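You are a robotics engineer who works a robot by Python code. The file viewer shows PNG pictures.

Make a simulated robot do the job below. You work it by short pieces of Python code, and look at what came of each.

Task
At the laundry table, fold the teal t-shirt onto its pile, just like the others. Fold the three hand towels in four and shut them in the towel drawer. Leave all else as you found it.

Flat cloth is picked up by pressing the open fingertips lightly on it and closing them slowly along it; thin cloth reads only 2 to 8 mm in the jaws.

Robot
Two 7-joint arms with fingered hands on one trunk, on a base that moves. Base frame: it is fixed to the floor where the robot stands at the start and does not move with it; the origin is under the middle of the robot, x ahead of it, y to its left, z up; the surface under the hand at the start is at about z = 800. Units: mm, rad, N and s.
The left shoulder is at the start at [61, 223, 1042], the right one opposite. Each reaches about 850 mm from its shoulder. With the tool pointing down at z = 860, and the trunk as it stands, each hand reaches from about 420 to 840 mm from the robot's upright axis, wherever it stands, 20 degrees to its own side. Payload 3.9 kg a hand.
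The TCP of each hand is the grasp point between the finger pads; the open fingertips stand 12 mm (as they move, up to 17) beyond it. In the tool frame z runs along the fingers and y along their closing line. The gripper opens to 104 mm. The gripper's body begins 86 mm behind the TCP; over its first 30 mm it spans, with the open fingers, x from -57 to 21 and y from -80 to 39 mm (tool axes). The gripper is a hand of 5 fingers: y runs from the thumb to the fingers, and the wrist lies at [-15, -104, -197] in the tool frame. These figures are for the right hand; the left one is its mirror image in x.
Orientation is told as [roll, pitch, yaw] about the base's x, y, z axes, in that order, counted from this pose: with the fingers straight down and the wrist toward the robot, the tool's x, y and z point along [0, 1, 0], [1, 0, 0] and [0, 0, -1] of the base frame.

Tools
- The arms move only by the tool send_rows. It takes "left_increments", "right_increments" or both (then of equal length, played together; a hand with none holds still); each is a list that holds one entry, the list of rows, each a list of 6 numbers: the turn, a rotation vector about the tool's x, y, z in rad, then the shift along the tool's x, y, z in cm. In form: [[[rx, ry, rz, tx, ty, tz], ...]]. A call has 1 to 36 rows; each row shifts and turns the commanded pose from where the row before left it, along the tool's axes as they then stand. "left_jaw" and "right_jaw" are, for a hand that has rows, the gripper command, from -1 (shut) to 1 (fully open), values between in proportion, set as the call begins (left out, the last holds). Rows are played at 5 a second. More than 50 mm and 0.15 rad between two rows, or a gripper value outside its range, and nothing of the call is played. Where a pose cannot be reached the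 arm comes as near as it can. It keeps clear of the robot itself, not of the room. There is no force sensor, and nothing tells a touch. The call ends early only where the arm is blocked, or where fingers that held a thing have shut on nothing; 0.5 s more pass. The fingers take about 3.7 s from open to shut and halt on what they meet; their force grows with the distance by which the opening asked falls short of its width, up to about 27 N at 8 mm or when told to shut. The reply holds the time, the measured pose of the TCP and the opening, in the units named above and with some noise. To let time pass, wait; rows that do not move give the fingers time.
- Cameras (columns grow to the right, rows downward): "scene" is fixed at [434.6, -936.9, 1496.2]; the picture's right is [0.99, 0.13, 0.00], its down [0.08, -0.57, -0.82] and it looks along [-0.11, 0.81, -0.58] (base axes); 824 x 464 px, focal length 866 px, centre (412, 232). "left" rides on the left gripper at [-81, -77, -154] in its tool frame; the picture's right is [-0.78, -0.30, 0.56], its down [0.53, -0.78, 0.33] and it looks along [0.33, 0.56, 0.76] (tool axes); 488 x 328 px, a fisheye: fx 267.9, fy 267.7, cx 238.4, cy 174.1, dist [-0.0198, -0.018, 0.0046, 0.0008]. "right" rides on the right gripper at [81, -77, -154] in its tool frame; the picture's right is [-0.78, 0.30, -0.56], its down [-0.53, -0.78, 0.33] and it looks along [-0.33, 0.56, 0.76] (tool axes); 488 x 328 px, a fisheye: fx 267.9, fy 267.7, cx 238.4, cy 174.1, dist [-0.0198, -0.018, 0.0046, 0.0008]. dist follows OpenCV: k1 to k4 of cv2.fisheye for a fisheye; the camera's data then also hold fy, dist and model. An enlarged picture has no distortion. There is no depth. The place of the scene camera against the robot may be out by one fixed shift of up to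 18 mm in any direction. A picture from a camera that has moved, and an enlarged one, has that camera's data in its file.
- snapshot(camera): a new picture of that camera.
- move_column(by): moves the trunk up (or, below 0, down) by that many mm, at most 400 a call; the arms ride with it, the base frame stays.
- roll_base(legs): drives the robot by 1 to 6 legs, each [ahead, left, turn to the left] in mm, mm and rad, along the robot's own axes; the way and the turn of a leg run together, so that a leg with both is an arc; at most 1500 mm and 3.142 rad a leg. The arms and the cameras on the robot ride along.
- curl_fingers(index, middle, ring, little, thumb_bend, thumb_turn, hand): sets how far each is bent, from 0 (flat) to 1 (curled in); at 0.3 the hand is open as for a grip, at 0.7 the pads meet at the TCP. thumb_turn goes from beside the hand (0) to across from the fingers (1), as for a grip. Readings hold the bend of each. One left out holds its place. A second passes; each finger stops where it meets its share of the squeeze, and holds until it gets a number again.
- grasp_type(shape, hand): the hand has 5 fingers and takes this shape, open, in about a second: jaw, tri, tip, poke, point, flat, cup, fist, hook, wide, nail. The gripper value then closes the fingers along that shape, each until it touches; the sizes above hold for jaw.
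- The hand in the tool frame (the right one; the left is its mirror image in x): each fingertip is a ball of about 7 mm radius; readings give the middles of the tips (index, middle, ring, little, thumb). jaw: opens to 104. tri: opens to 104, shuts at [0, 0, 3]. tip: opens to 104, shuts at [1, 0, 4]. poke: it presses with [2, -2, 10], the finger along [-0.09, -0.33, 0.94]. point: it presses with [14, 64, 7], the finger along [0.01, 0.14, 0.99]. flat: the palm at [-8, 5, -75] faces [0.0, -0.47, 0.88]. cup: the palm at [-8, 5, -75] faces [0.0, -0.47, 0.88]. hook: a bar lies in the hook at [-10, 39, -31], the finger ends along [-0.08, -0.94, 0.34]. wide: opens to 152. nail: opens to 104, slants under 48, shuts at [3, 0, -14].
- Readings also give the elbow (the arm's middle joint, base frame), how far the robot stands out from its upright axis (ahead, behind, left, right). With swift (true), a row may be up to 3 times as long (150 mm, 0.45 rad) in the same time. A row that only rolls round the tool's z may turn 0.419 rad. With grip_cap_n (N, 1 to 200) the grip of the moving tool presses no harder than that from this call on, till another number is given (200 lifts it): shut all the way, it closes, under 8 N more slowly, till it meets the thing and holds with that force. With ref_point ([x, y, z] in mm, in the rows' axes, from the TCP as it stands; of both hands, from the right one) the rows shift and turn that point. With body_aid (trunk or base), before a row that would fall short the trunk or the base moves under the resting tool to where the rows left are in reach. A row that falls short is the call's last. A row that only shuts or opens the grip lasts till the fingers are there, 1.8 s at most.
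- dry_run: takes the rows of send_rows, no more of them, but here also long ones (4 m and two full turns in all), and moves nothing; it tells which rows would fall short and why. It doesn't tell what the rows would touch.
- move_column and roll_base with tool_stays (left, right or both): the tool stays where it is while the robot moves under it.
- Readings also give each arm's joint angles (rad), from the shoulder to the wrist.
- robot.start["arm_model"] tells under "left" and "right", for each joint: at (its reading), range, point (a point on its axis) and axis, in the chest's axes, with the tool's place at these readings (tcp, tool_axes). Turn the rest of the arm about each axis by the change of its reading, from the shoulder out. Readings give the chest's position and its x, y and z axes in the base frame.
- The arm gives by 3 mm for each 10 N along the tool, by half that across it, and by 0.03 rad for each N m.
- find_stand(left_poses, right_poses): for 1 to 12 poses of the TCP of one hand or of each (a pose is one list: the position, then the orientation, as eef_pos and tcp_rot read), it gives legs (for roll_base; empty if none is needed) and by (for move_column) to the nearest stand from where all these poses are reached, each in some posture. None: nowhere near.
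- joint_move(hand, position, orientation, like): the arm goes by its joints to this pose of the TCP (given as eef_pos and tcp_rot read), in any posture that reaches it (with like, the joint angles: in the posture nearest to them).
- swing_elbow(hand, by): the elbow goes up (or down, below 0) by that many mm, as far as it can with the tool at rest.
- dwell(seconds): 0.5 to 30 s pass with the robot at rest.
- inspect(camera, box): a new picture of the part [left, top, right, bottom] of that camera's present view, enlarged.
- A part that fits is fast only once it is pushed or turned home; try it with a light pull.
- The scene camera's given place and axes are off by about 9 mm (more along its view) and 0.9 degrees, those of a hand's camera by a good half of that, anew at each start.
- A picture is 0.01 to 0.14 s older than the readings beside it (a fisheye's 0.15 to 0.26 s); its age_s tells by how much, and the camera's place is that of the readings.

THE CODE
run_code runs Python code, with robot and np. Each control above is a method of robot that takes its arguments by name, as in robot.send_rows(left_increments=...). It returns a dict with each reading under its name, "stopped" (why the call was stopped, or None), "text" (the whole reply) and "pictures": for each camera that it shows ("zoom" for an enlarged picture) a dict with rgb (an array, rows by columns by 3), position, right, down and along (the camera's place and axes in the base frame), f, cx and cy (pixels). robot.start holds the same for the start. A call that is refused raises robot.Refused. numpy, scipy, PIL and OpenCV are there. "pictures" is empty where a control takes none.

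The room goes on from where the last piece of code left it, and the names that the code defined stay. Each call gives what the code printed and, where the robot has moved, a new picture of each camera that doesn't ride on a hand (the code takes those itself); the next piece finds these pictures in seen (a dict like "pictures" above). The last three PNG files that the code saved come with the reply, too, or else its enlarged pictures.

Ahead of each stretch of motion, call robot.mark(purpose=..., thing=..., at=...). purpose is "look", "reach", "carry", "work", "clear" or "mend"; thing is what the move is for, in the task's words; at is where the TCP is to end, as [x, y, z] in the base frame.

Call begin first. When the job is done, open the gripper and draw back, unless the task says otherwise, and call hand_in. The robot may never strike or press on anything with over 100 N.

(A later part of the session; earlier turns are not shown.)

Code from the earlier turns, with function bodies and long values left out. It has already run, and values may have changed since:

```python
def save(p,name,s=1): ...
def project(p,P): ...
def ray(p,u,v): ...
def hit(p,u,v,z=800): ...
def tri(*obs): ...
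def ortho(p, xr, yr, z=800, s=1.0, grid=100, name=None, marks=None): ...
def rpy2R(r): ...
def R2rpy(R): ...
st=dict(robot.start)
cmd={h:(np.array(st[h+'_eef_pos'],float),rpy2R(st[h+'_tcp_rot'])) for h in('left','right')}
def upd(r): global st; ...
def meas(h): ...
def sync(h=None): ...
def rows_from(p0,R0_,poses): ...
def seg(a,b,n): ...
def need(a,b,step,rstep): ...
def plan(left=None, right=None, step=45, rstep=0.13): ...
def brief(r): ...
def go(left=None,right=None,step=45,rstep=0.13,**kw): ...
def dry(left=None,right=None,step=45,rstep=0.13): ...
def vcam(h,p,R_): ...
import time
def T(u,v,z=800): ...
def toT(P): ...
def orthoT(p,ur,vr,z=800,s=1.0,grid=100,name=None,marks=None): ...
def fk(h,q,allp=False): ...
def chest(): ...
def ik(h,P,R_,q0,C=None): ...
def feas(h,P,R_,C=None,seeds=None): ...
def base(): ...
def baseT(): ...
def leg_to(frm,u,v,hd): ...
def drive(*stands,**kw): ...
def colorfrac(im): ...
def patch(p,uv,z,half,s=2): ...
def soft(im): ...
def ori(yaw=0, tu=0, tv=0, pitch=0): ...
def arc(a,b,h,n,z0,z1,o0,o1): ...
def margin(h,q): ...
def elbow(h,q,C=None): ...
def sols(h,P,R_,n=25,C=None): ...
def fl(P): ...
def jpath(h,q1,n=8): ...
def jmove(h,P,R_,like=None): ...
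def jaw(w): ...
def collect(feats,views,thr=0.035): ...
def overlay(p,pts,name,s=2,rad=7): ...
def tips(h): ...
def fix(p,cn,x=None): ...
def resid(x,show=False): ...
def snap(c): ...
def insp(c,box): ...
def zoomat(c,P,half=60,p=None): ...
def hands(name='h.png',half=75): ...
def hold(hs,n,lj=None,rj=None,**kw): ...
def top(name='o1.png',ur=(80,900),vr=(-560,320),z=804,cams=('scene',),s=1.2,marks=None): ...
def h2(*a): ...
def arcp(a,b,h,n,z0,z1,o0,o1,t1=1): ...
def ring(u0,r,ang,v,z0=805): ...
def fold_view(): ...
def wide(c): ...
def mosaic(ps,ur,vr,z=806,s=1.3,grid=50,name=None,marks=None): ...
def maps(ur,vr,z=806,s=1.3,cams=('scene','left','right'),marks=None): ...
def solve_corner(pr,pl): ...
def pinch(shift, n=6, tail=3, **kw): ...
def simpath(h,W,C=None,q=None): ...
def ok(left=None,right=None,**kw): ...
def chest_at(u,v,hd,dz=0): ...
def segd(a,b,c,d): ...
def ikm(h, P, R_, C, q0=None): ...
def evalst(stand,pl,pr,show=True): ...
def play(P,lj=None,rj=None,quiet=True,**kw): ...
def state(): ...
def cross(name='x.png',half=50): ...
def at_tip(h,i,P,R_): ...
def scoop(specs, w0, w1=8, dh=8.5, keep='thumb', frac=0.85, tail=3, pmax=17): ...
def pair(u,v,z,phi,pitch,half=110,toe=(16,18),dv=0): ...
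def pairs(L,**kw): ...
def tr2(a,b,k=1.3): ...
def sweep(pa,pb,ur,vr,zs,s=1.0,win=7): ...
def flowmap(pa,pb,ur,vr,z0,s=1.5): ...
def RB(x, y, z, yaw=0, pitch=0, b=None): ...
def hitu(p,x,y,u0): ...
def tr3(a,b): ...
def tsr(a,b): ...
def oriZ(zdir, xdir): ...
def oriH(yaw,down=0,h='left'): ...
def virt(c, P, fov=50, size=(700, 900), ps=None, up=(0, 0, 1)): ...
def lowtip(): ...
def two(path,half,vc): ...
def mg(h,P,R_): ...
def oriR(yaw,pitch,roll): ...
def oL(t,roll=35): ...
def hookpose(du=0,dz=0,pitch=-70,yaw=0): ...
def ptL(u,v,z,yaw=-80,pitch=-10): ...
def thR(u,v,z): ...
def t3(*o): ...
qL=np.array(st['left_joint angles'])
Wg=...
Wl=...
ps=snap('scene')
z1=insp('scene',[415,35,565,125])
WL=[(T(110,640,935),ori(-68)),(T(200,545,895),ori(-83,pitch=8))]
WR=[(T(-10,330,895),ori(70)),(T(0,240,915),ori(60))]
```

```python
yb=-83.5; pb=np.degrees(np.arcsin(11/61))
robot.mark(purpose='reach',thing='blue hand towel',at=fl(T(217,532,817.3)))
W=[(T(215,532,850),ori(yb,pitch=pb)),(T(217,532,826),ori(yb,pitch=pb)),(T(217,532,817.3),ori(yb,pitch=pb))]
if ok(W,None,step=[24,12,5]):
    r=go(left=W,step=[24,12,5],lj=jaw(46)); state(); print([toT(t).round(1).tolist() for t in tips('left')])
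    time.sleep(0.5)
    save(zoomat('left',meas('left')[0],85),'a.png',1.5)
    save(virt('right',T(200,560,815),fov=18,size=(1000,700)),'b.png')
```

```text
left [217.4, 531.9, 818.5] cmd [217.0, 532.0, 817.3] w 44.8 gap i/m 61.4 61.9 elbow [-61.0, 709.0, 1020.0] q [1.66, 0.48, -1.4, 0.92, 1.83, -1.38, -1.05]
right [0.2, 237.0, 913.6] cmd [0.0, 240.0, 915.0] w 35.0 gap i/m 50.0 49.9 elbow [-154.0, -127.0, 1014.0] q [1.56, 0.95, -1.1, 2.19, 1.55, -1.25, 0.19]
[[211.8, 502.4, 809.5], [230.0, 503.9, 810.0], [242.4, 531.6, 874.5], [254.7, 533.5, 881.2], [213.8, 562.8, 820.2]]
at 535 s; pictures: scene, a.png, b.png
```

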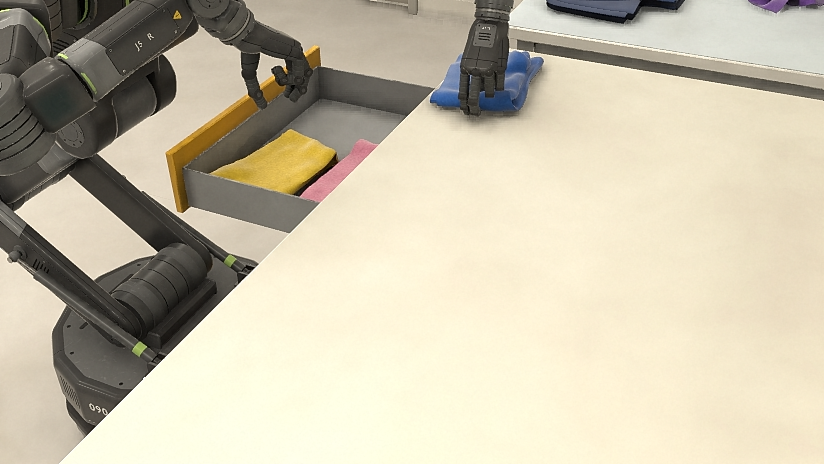

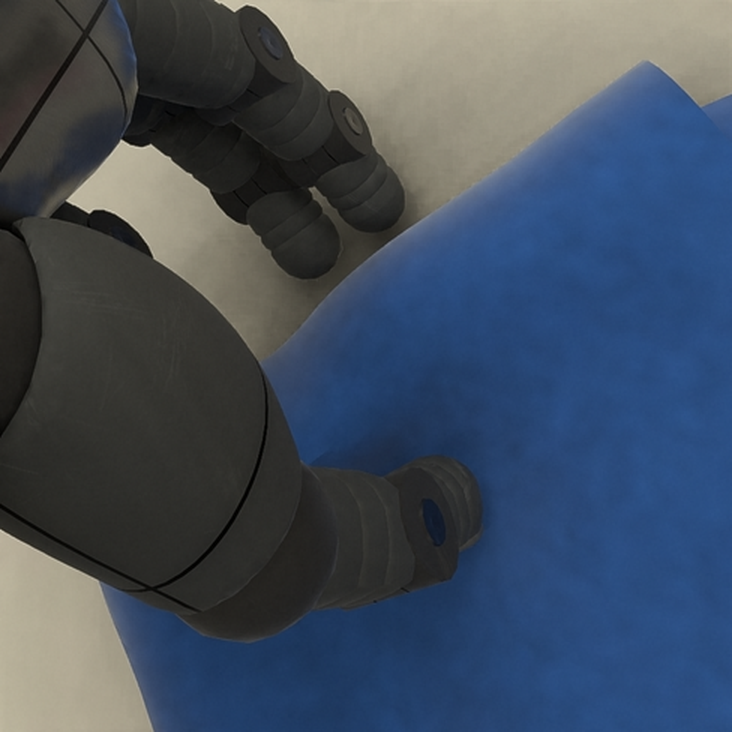

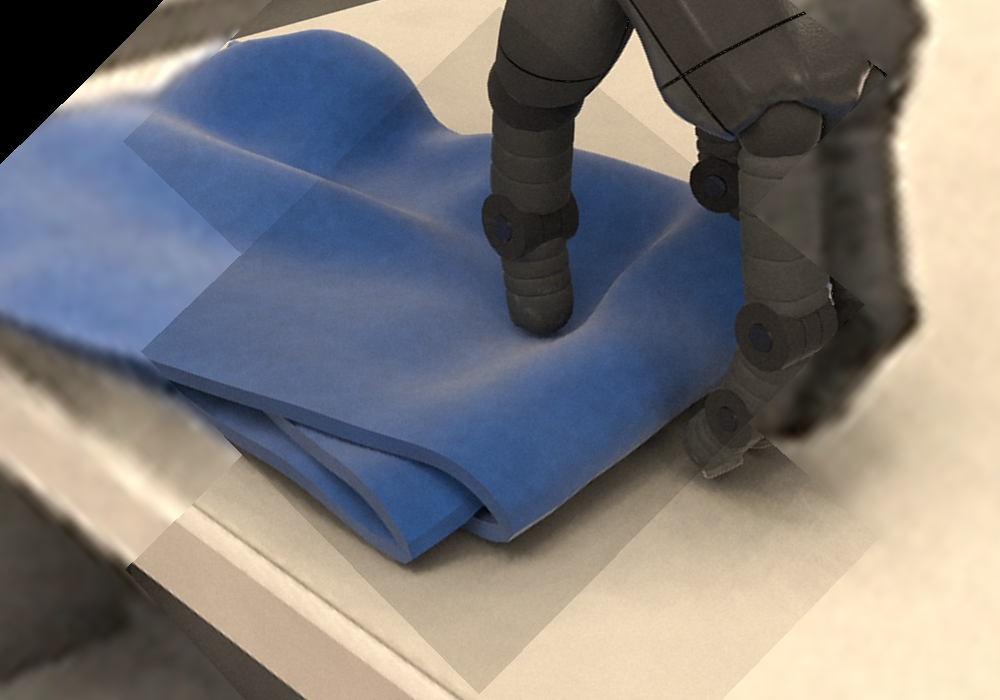

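```python
robot.mark(purpose='work',thing='blue hand towel',at=fl(T(215,548,816.5)))
cmd['left']=cmd['left']
p0=T(217,532,816.5); y=ori(yb)[:,1]; P=[]
w0=46; n=7
for i in range(n+3):
    w=max(8,w0-5.6*(i+1)); th=np.clip(np.degrees(np.arcsin(np.clip(12.5/(w+15),-1,1))),0,23)
    P.append((p0-y*0.85*(w0-w)/2,ori(yb,pitch=th)))
r=play({'left':P},lj=-1); state(); print(st['left_fingertips'])
time.sleep(0.5)
save(zoomat('left',meas('left')[0],85),'a.png',1.5)
save(virt('right',T(200,560,815),fov=18,size=(1000,700)),'b.png')
save(virt('scene',T(200,600,810),fov=7,size=(1000,700)),'c.png')
```

```text
left [215.2, 547.3, 817.2] cmd [215.2, 548.0, 816.5] w 4.2 gap i/m 23.5 26.6 elbow [-52.0, 688.0, 1034.0] q [1.71, 0.41, -1.49, 0.89, 1.7, -1.47, -0.99]
right [0.3, 236.9, 913.3] cmd [0.0, 240.0, 915.0] w 35.0 gap i/m 50.0 49.9 elbow [-154.0, -127.0, 1013.0] q [1.56, 0.95, -1.1, 2.19, 1.55, -1.25, 0.19]
[[-8.7, 3.2, 4.3], [9.7, 6.7, 4.6], [24.4, -7.8, -56.8], [35.6, -7.9, -61.8], [0.8, -18.3, 3.7]]
at 538 s; pictures: scene, a.png, b.png, c.png
```

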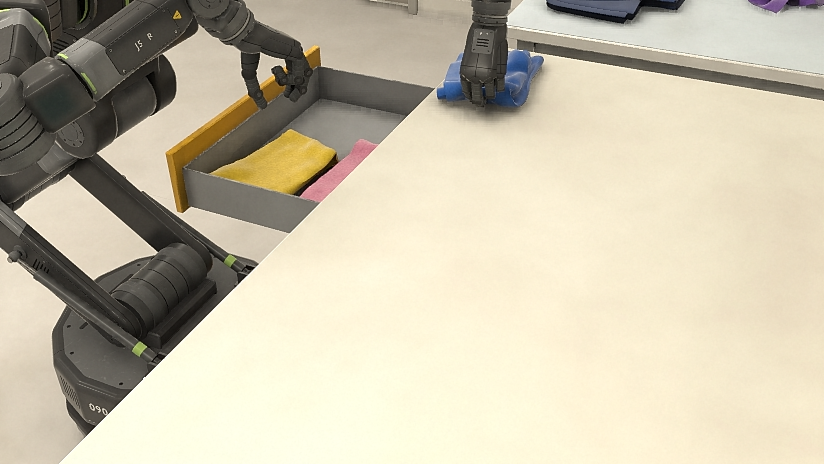

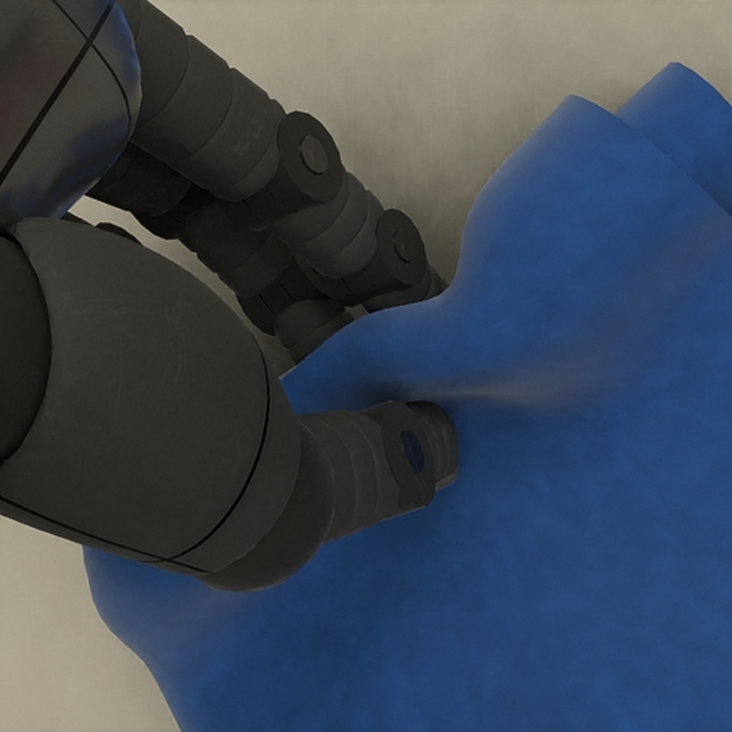

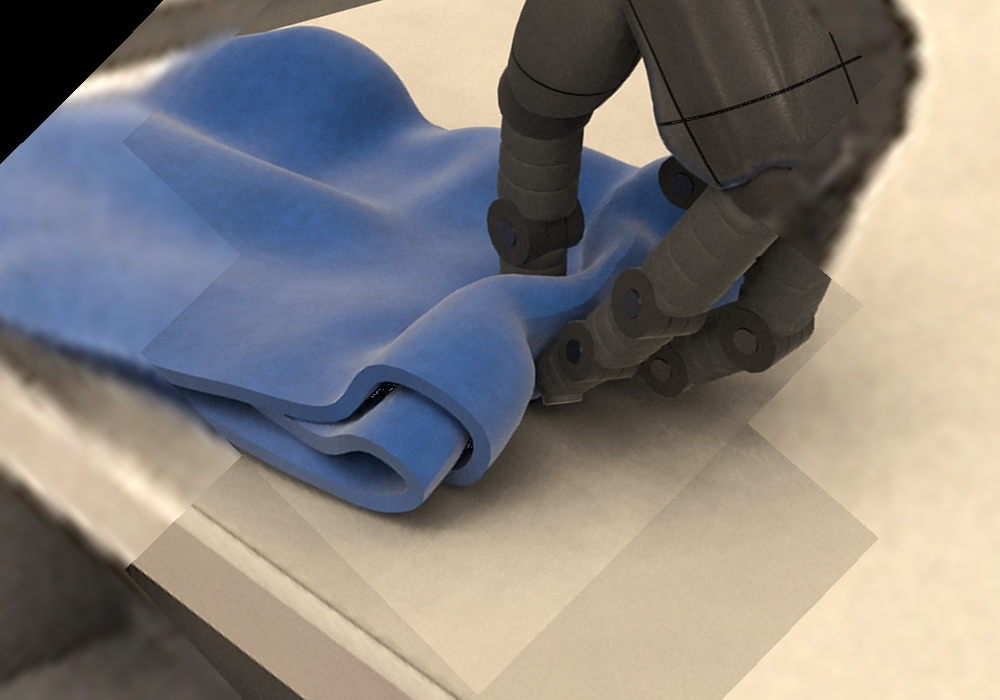

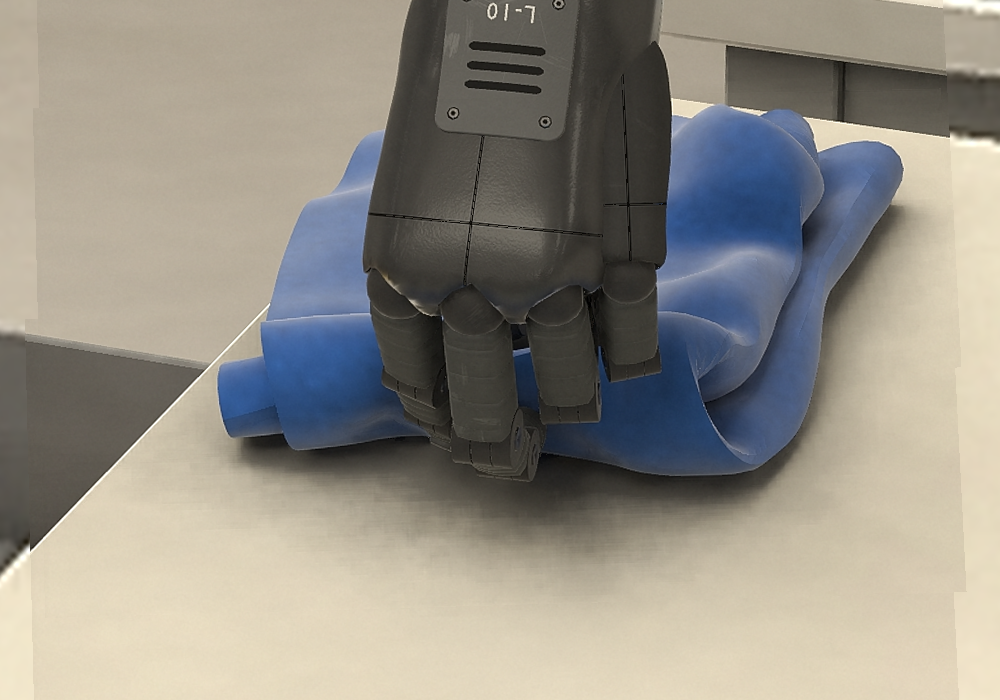

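```python
robot.mark(purpose='carry',thing='blue hand towel',at=fl(T(0,650,686)))
W=[(T(214,552,845),ori(yb,pitch=18)),(T(212,572,910),ori(yb,pitch=10))]
if ok(W,None,step=[10,18]):
    r=go(left=W,step=[10,18]); state()
    time.sleep(0.5)
    save(snap('left'),'a.png',2)
    save(virt('right',T(200,600,860),fov=26,size=(1000,700)),'b.png')
    save(virt('scene',T(200,620,850),fov=8,size=(1000,700)),'c.png')
```

```text
left [213.0, 572.4, 910.4] cmd [212.0, 572.0, 910.0] w 0.0 gap i/m 20.6 21.3 elbow [-68.0, 722.0, 1063.0] q [1.8, 0.53, -1.36, 0.88, 1.87, -1.57, -1.07]
right [0.5, 237.2, 913.2] cmd [0.0, 240.0, 915.0] w 35.0 gap i/m 50.0 49.9 elbow [-154.0, -127.0, 1014.0] q [1.56, 0.95, -1.1, 2.19, 1.55, -1.25, 0.19]
at 541 s; pictures: scene, a.png, b.png, c.png
```

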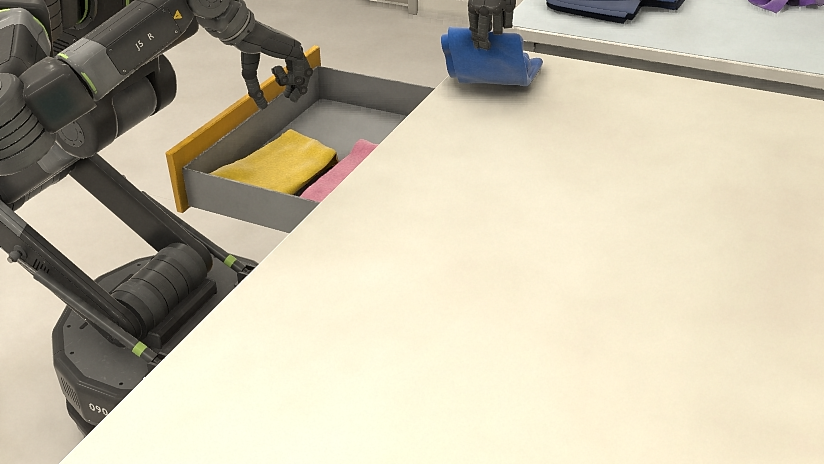

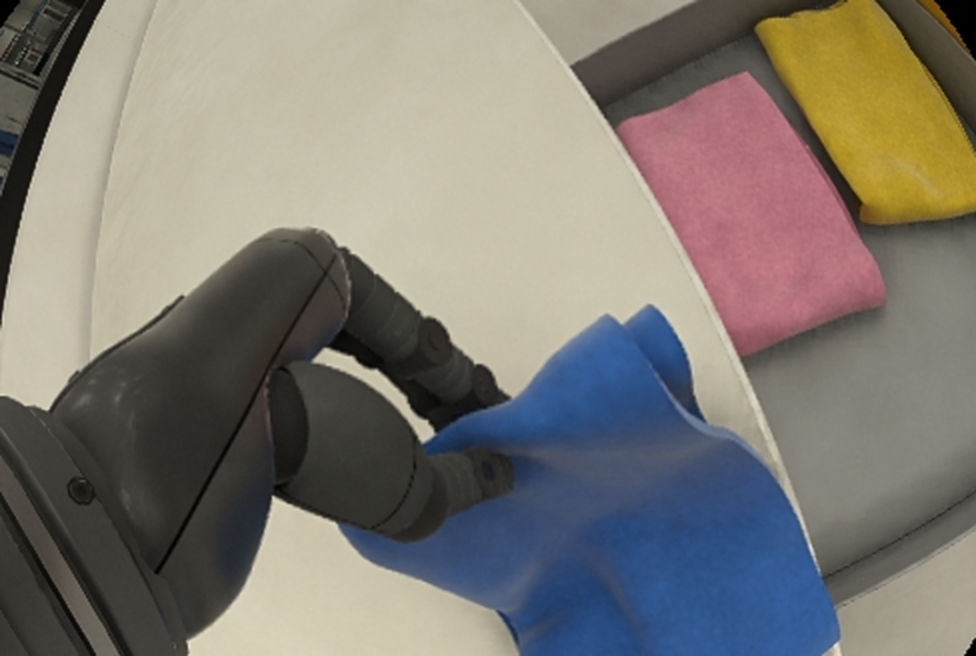

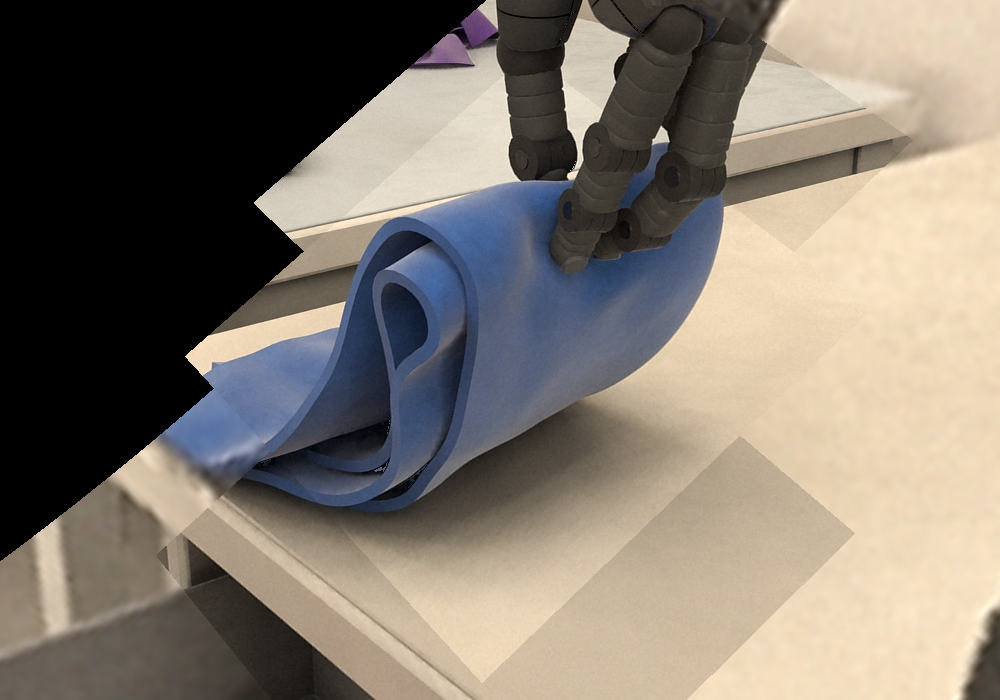

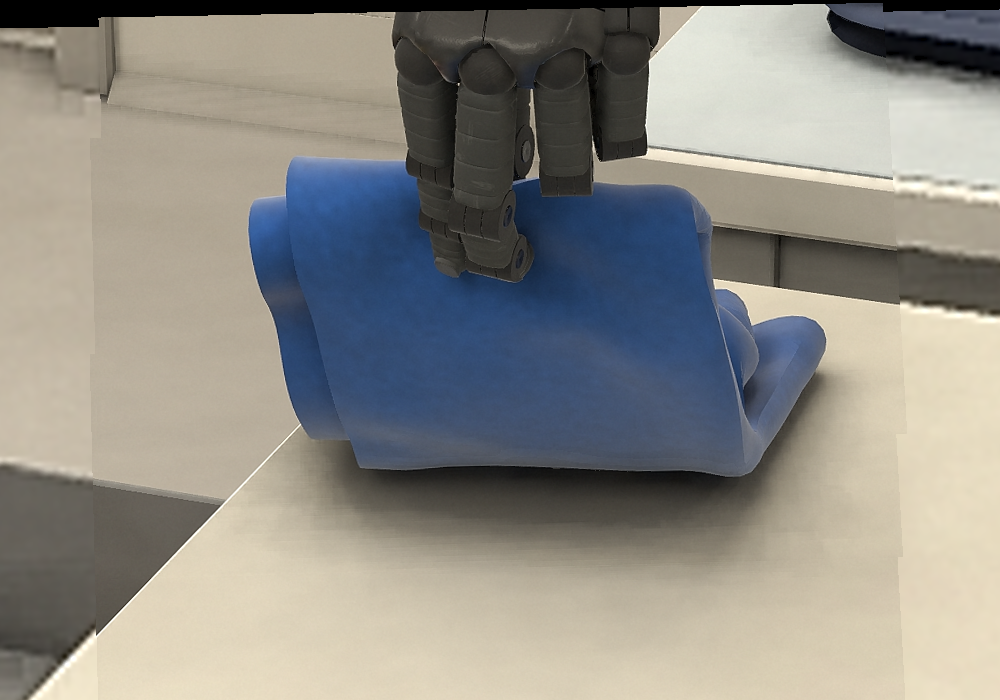

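```python
W=[(T(205,612,990),ori(yb,pitch=4)),(T(185,640,1050),ori(-80)),(T(150,648,1082),ori(-72))]
if ok(W,None,step=[24,22,16]):
    r=go(left=W,step=[24,22,16]); state()
    time.sleep(1.0)
    save(snap('left'),'a.png',2)
    save(virt('right',T(150,648,950),fov=40,size=(800,800)),'b.png')
    save(virt('scene',T(150,648,900),fov=9,size=(1000,700)),'c.png')
```

```text
left [150.0, 648.6, 1082.3] cmd [150.0, 648.0, 1082.0] w 0.0 gap i/m 22.5 23.1 elbow [-124.0, 790.0, 1120.0] q [2.04, 0.77, -1.22, 1.0, 2.0, -1.74, -0.82]
right [0.1, 237.9, 913.5] cmd [0.0, 240.0, 915.0] w 35.0 gap i/m 50.0 49.9 elbow [-153.0, -127.0, 1013.0] q [1.56, 0.95, -1.1, 2.19, 1.55, -1.25, 0.19]
at 545 s; pictures: scene, a.png, b.png, c.png
```

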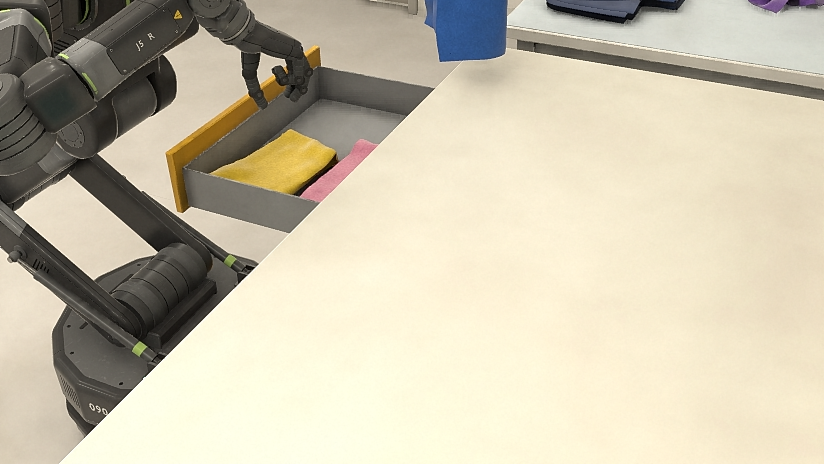

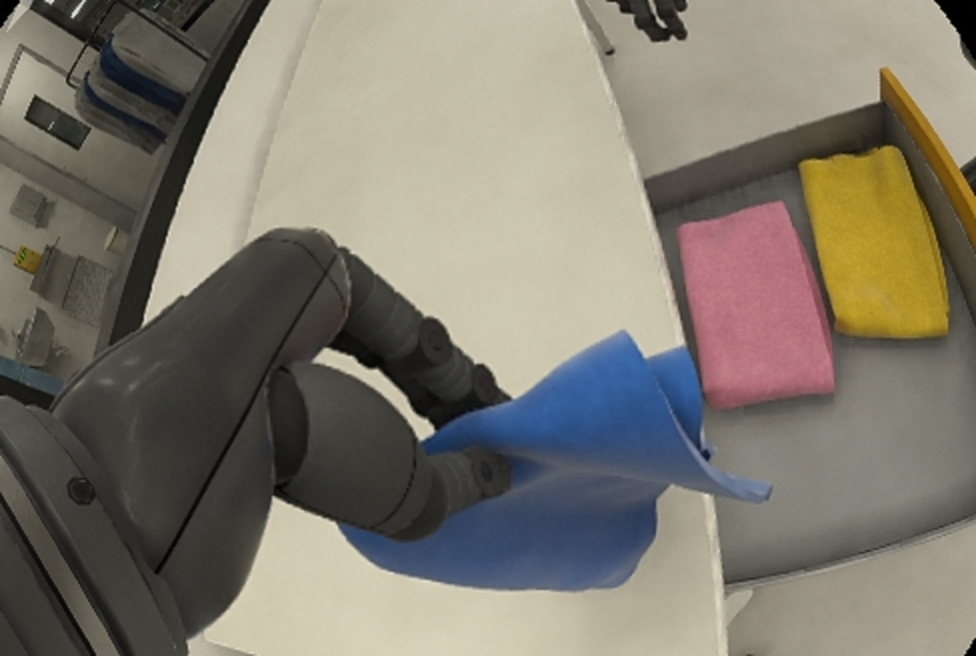

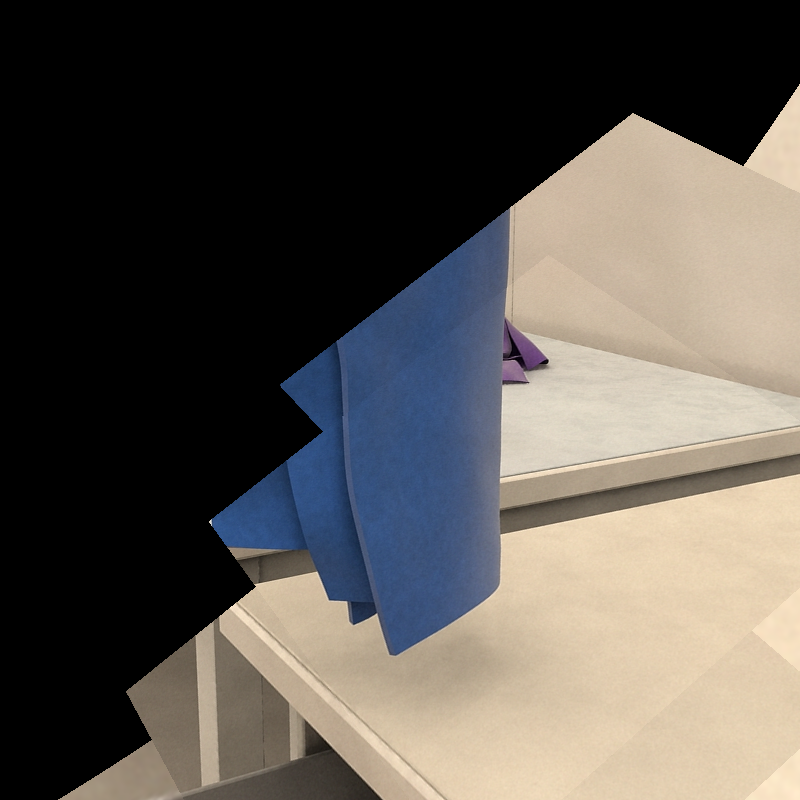

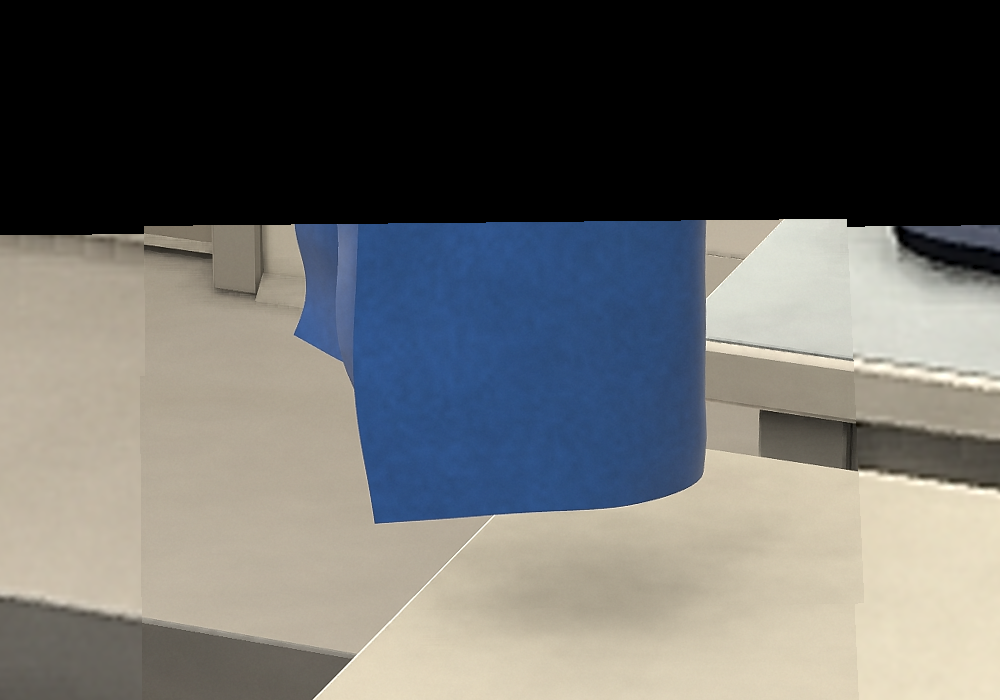

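```python
r=drive((-620,430,0))
W=[(T(-90,690,1075),ori(-48)),(T(-135,660,1050),ori(-18)),(T(-160,650,1022),ori(0))]
simpath('left',W)
if ok(W,None,step=22,rstep=0.09):
    r=go(left=W,step=22,rstep=0.09); state()
    time.sleep(1.5)
    pL=snap('left'); save(pL,'a.png',2)
    pR=virt('right',T(-160,650,850),fov=42,size=(800,800)); save(pR,'b.png')
    pS=virt('scene',T(-160,650,820),fov=10,size=(1000,700)); save(pS,'c.png')
```

```text
legs [[-2.0264e+02  7.4970e+01 -1.0000e-02]] -> baseT [-6.236e+02  4.277e+02 -2.000e-01] stopped None
left [ -90.  690. 1075.] err 0.0 0.0 q [ 2.04  0.96 -1.24  1.5   1.85 -1.51 -0.18] elbow [-366.  908. 1106.] wrist [-149.  778. 1272.]
left [-135.  660. 1050.] err 0.0 0.0 q [ 2.08  1.04 -1.28  1.93  1.56 -1.51  0.61] elbow [-388.  923. 1106.] wrist [-230.  707. 1247.]
left [-160.  650. 1022.] err 0.0 0.0 q [ 2.09  1.03 -1.33  2.12  1.42 -1.63  1.07] elbow [-385.  920. 1108.] wrist [-264.  665. 1219.]
left [-160.7, 649.7, 1021.1] cmd [-160.0, 650.0, 1022.0] w 0.0 gap i/m 23.3 22.1 elbow [-392.0, 921.0, 1117.0] q [2.14, 1.04, -1.39, 2.12, 1.44, -1.6, 1.07]
right [-202.4, 310.7, 913.3] cmd [-202.1, 310.9, 913.2] w 35.0 gap i/m 50.0 49.9 elbow [-359.0, -52.0, 1013.0] q [1.56, 0.95, -1.1, 2.19, 1.55, -1.25, 0.19]
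at 554 s; pictures: scene, a.png, b.png, c.png
```

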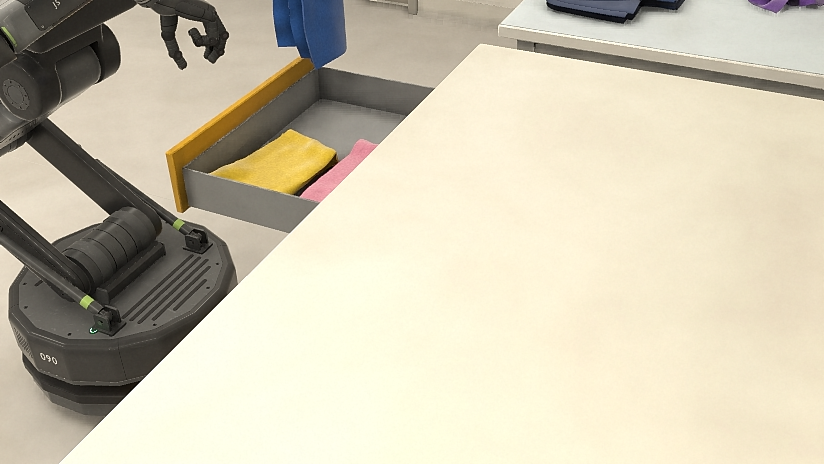

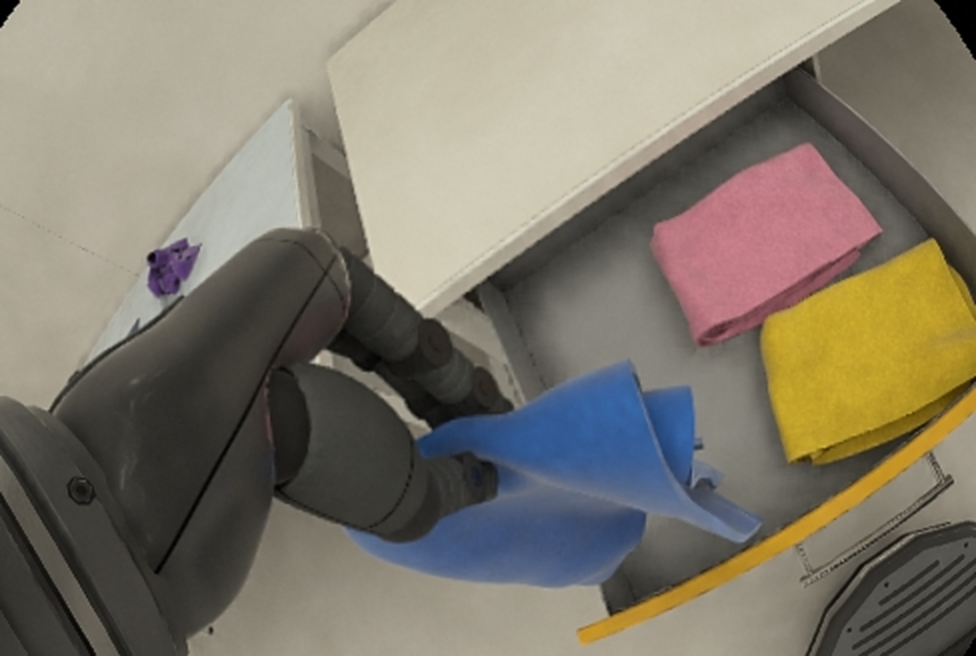

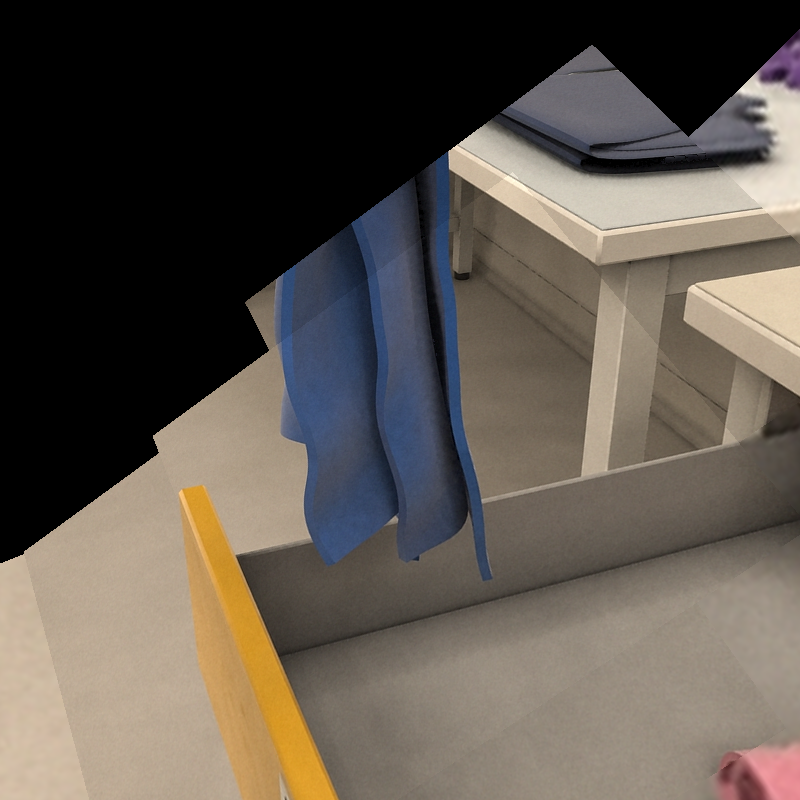

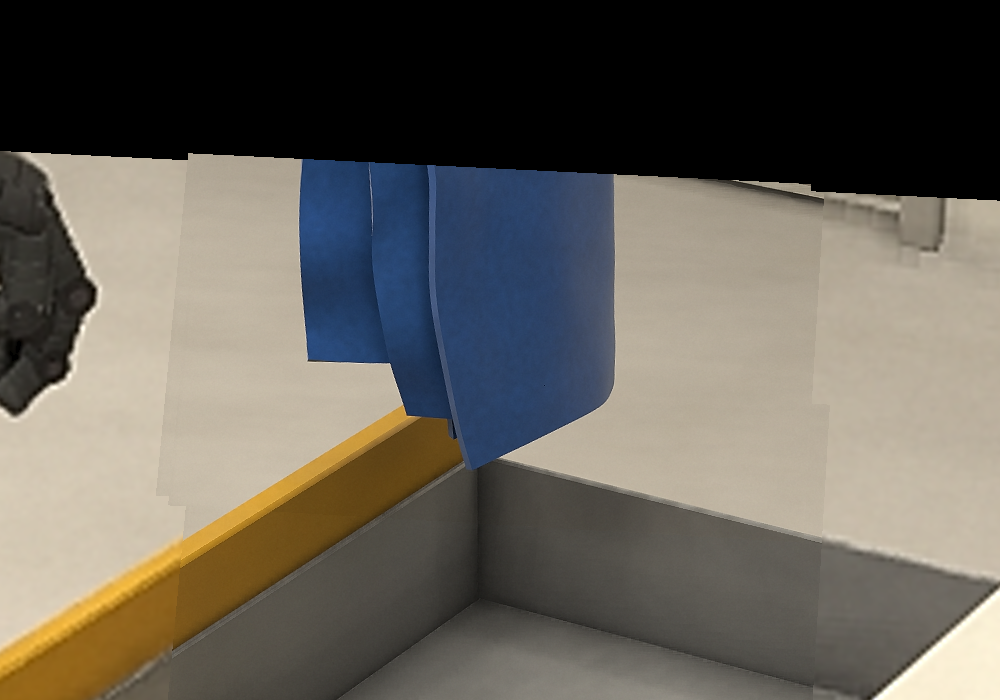

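```python
t3((pS,308,361),(pR,331,565))
t3((pS,407,415),(pR,402,561))
t3((pS,452,438),(pR,417,560))
t3((pS,471,469),(pR,488,580))
t3((pS,308,361),(pR,331,565),(pL,752/2,538/2))
t3((pR,284,437),(pL,600/2,582/2))
for x,y in[(612,395),(560,425)]: print(toT(hit(pS,x,y,780)).round())
print('floor corner',toT(hit(pR,284,655,645)).round(),'wall top',toT(hit(pR,240,555,724)).round(),'panel',toT(hit(pR,205,487,756)).round())
mosaic(wide('left')[::-1],(-280,220),(230,780),z=650,s=1.6,name='a.png')
```

```text
[-216.  580.  827.] [0.2, 0.2]
[-179.  602.  802.] [0.3, 0.3]
[-165.  617.  788.] [0.1, 0.1]
[-142.  595.  787.] [0.1, 0.1]
[-222.  591.  822.] [1.9, 8.6, 7.4]
[-202.  702.  812.] [3.6, 3.6]
[-138.  713.  780.]
[-141.  671.  780.]
floor corner [-198.  737.  645.] wall top [-218.  735.  724.] panel [-229.  759.  756.]
at 556 s; pictures: a.png
```

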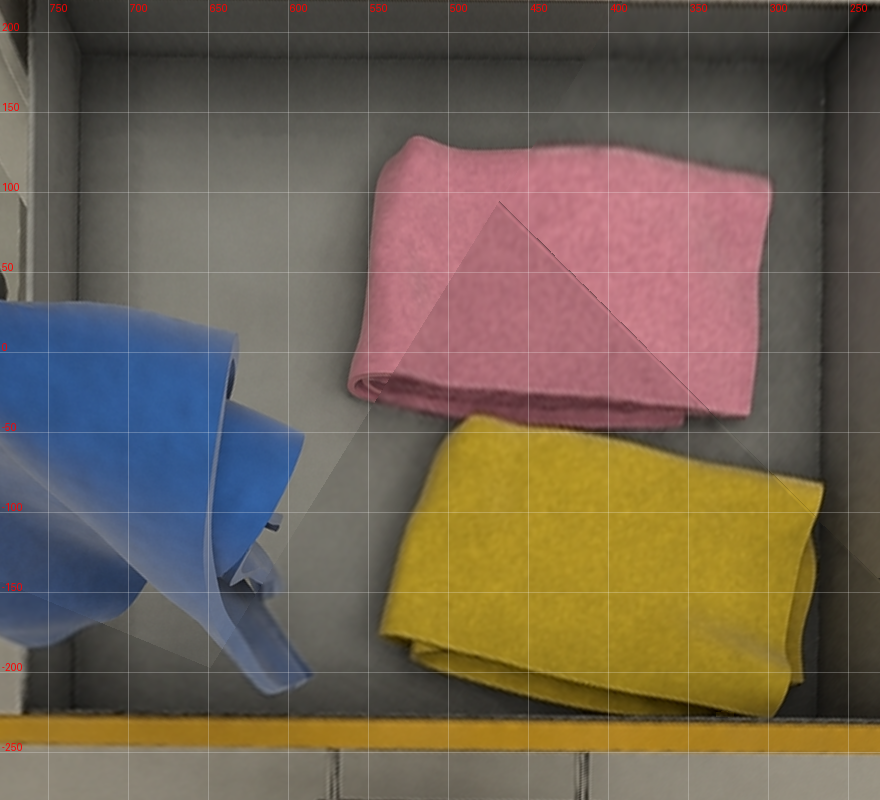

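```python
robot.mark(purpose='carry',thing='blue hand towel',at=fl(T(13,650,686)))
pts=[(-156,965,0),(-160,922,0),(-190,898,0),(-205,887,2),(-194,877,5),(-166,863,8),(-134,842,12),(-86,800,17),(-38,748,21),(-4,706,24),(13,686,25)]
W=[(T(u,650,z),ori(0,pitch=p)) for u,z,p in pts]
stp=[29,22,20,19,16,32,20,22,24,18,14]
simpath('left',[W[3],W[-1]])
if ok(W,None,step=stp):
    r=go(left=W,step=stp); state()
    time.sleep(0.6)
    save(snap('left'),'a.png',2)
    save(virt('right',T(-70,640,680),fov=36,size=(1000,700)),'b.png')
    save(virt('scene',T(-70,640,680),fov=9,size=(1000,700)),'c.png')
```

```text
left [-205.  650.  887.] err 0.0 0.0 q [ 1.9   1.18 -1.55  2.41  1.15 -1.44  1.27] elbow [-417.  945. 1065.] wrist [-302.  665. 1088.]
left [ 13. 650. 686.] err 0.0 0.0 q [ 1.51  0.48 -1.55  0.95  1.35 -1.18  0.51] elbow [-270.  784.  972.] wrist [  2. 665. 909.]
left [12.6, 649.7, 685.4] cmd [13.0, 650.0, 686.0] w 0.0 gap i/m 21.8 20.2 elbow [-269.0, 788.0, 981.0] q [1.55, 0.5, -1.64, 0.98, 1.4, -1.15, 0.54]
right [-202.7, 310.5, 913.5] cmd [-202.1, 310.9, 913.2] w 35.0 gap i/m 50.0 49.9 elbow [-357.0, -53.0, 1013.0] q [1.56, 0.95, -1.09, 2.2, 1.55, -1.25, 0.19]
at 561 s; pictures: scene, a.png, b.png, c.png
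```

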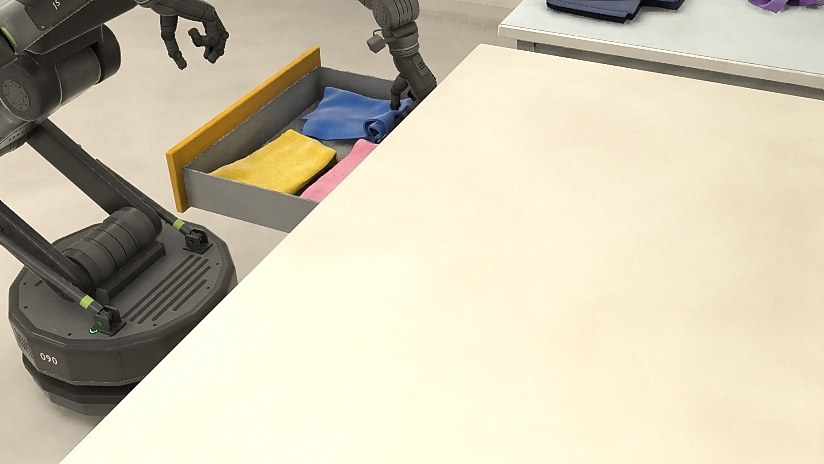

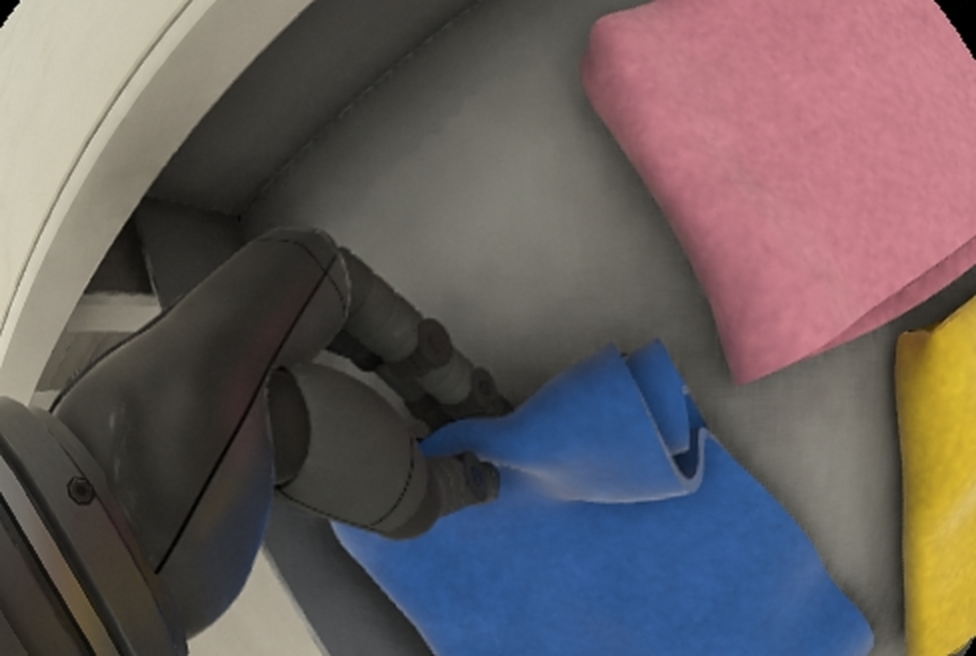

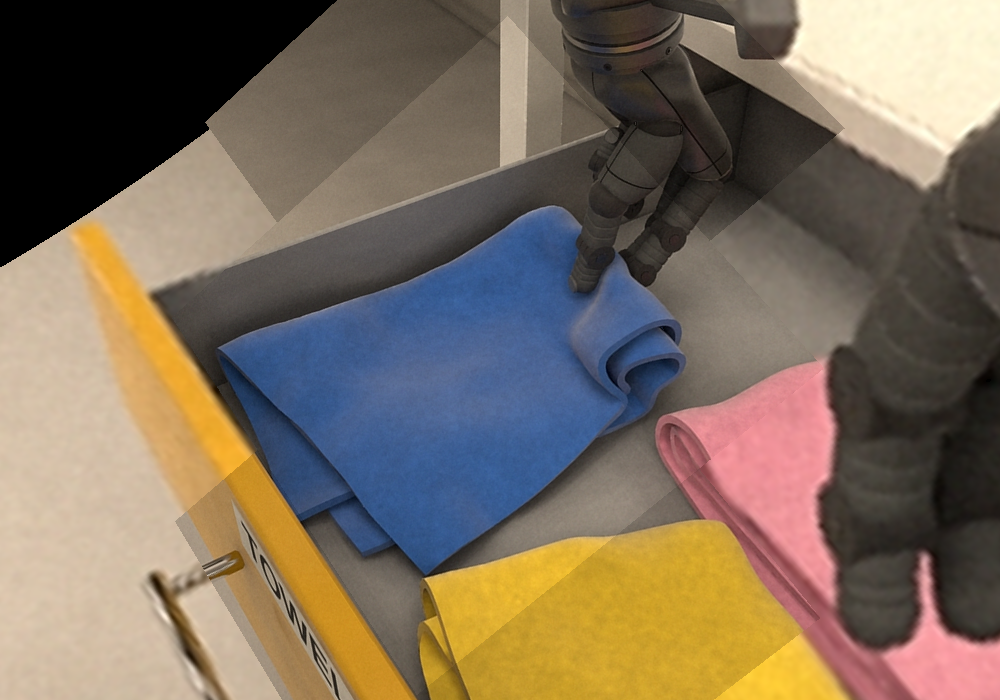

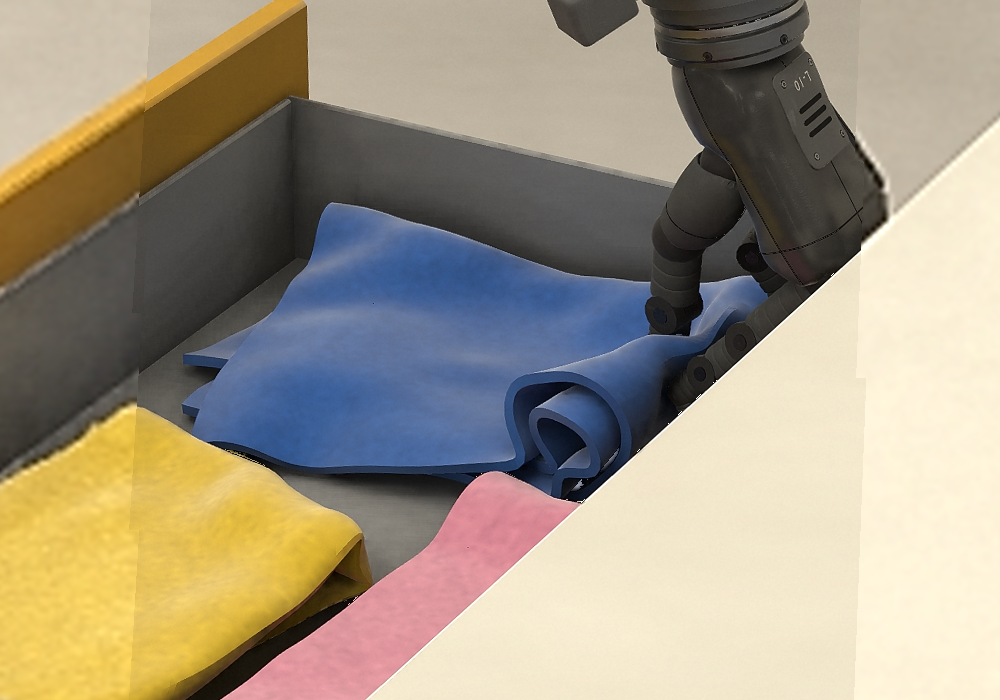

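```python
W=[(T(16,650,679),ori(0,pitch=33))]
if ok(W,None):
    robot.mark(purpose='clear',thing='blue hand towel',at=fl(W[0][0]))
    r=go(left=W,step=4,rstep=0.06)
    r=hold(['left'],6,lj=jaw(34)); state(); print([toT(t).round().tolist() for t in tips('left')])
    time.sleep(0.6)
    save(snap('left'),'a.png',2)
    save(virt('right',T(-70,640,680),fov=36,size=(1000,700)),'b.png')
    save(virt('scene',T(-70,640,680),fov=9,size=(1000,700)),'c.png')
```

```text
left [15.8, 650.0, 678.5] cmd [16.0, 650.0, 679.0] w 34.6 gap i/m 49.7 49.6 elbow [-252.0, 737.0, 972.0] q [1.53, 0.34, -1.6, 0.64, 1.5, -1.28, 0.32]
right [-202.4, 310.2, 913.3] cmd [-202.1, 310.9, 913.2] w 35.0 gap i/m 50.0 49.9 elbow [-357.0, -53.0, 1013.0] q [1.56, 0.95, -1.09, 2.2, 1.55, -1.25, 0.19]
[[34.0, 642.0, 661.0], [34.0, 660.0, 663.0], [40.0, 675.0, 728.0], [42.0, 686.0, 735.0], [-7.0, 650.0, 689.0]]
at 564 s; pictures: scene, a.png, b.png, c.png
```

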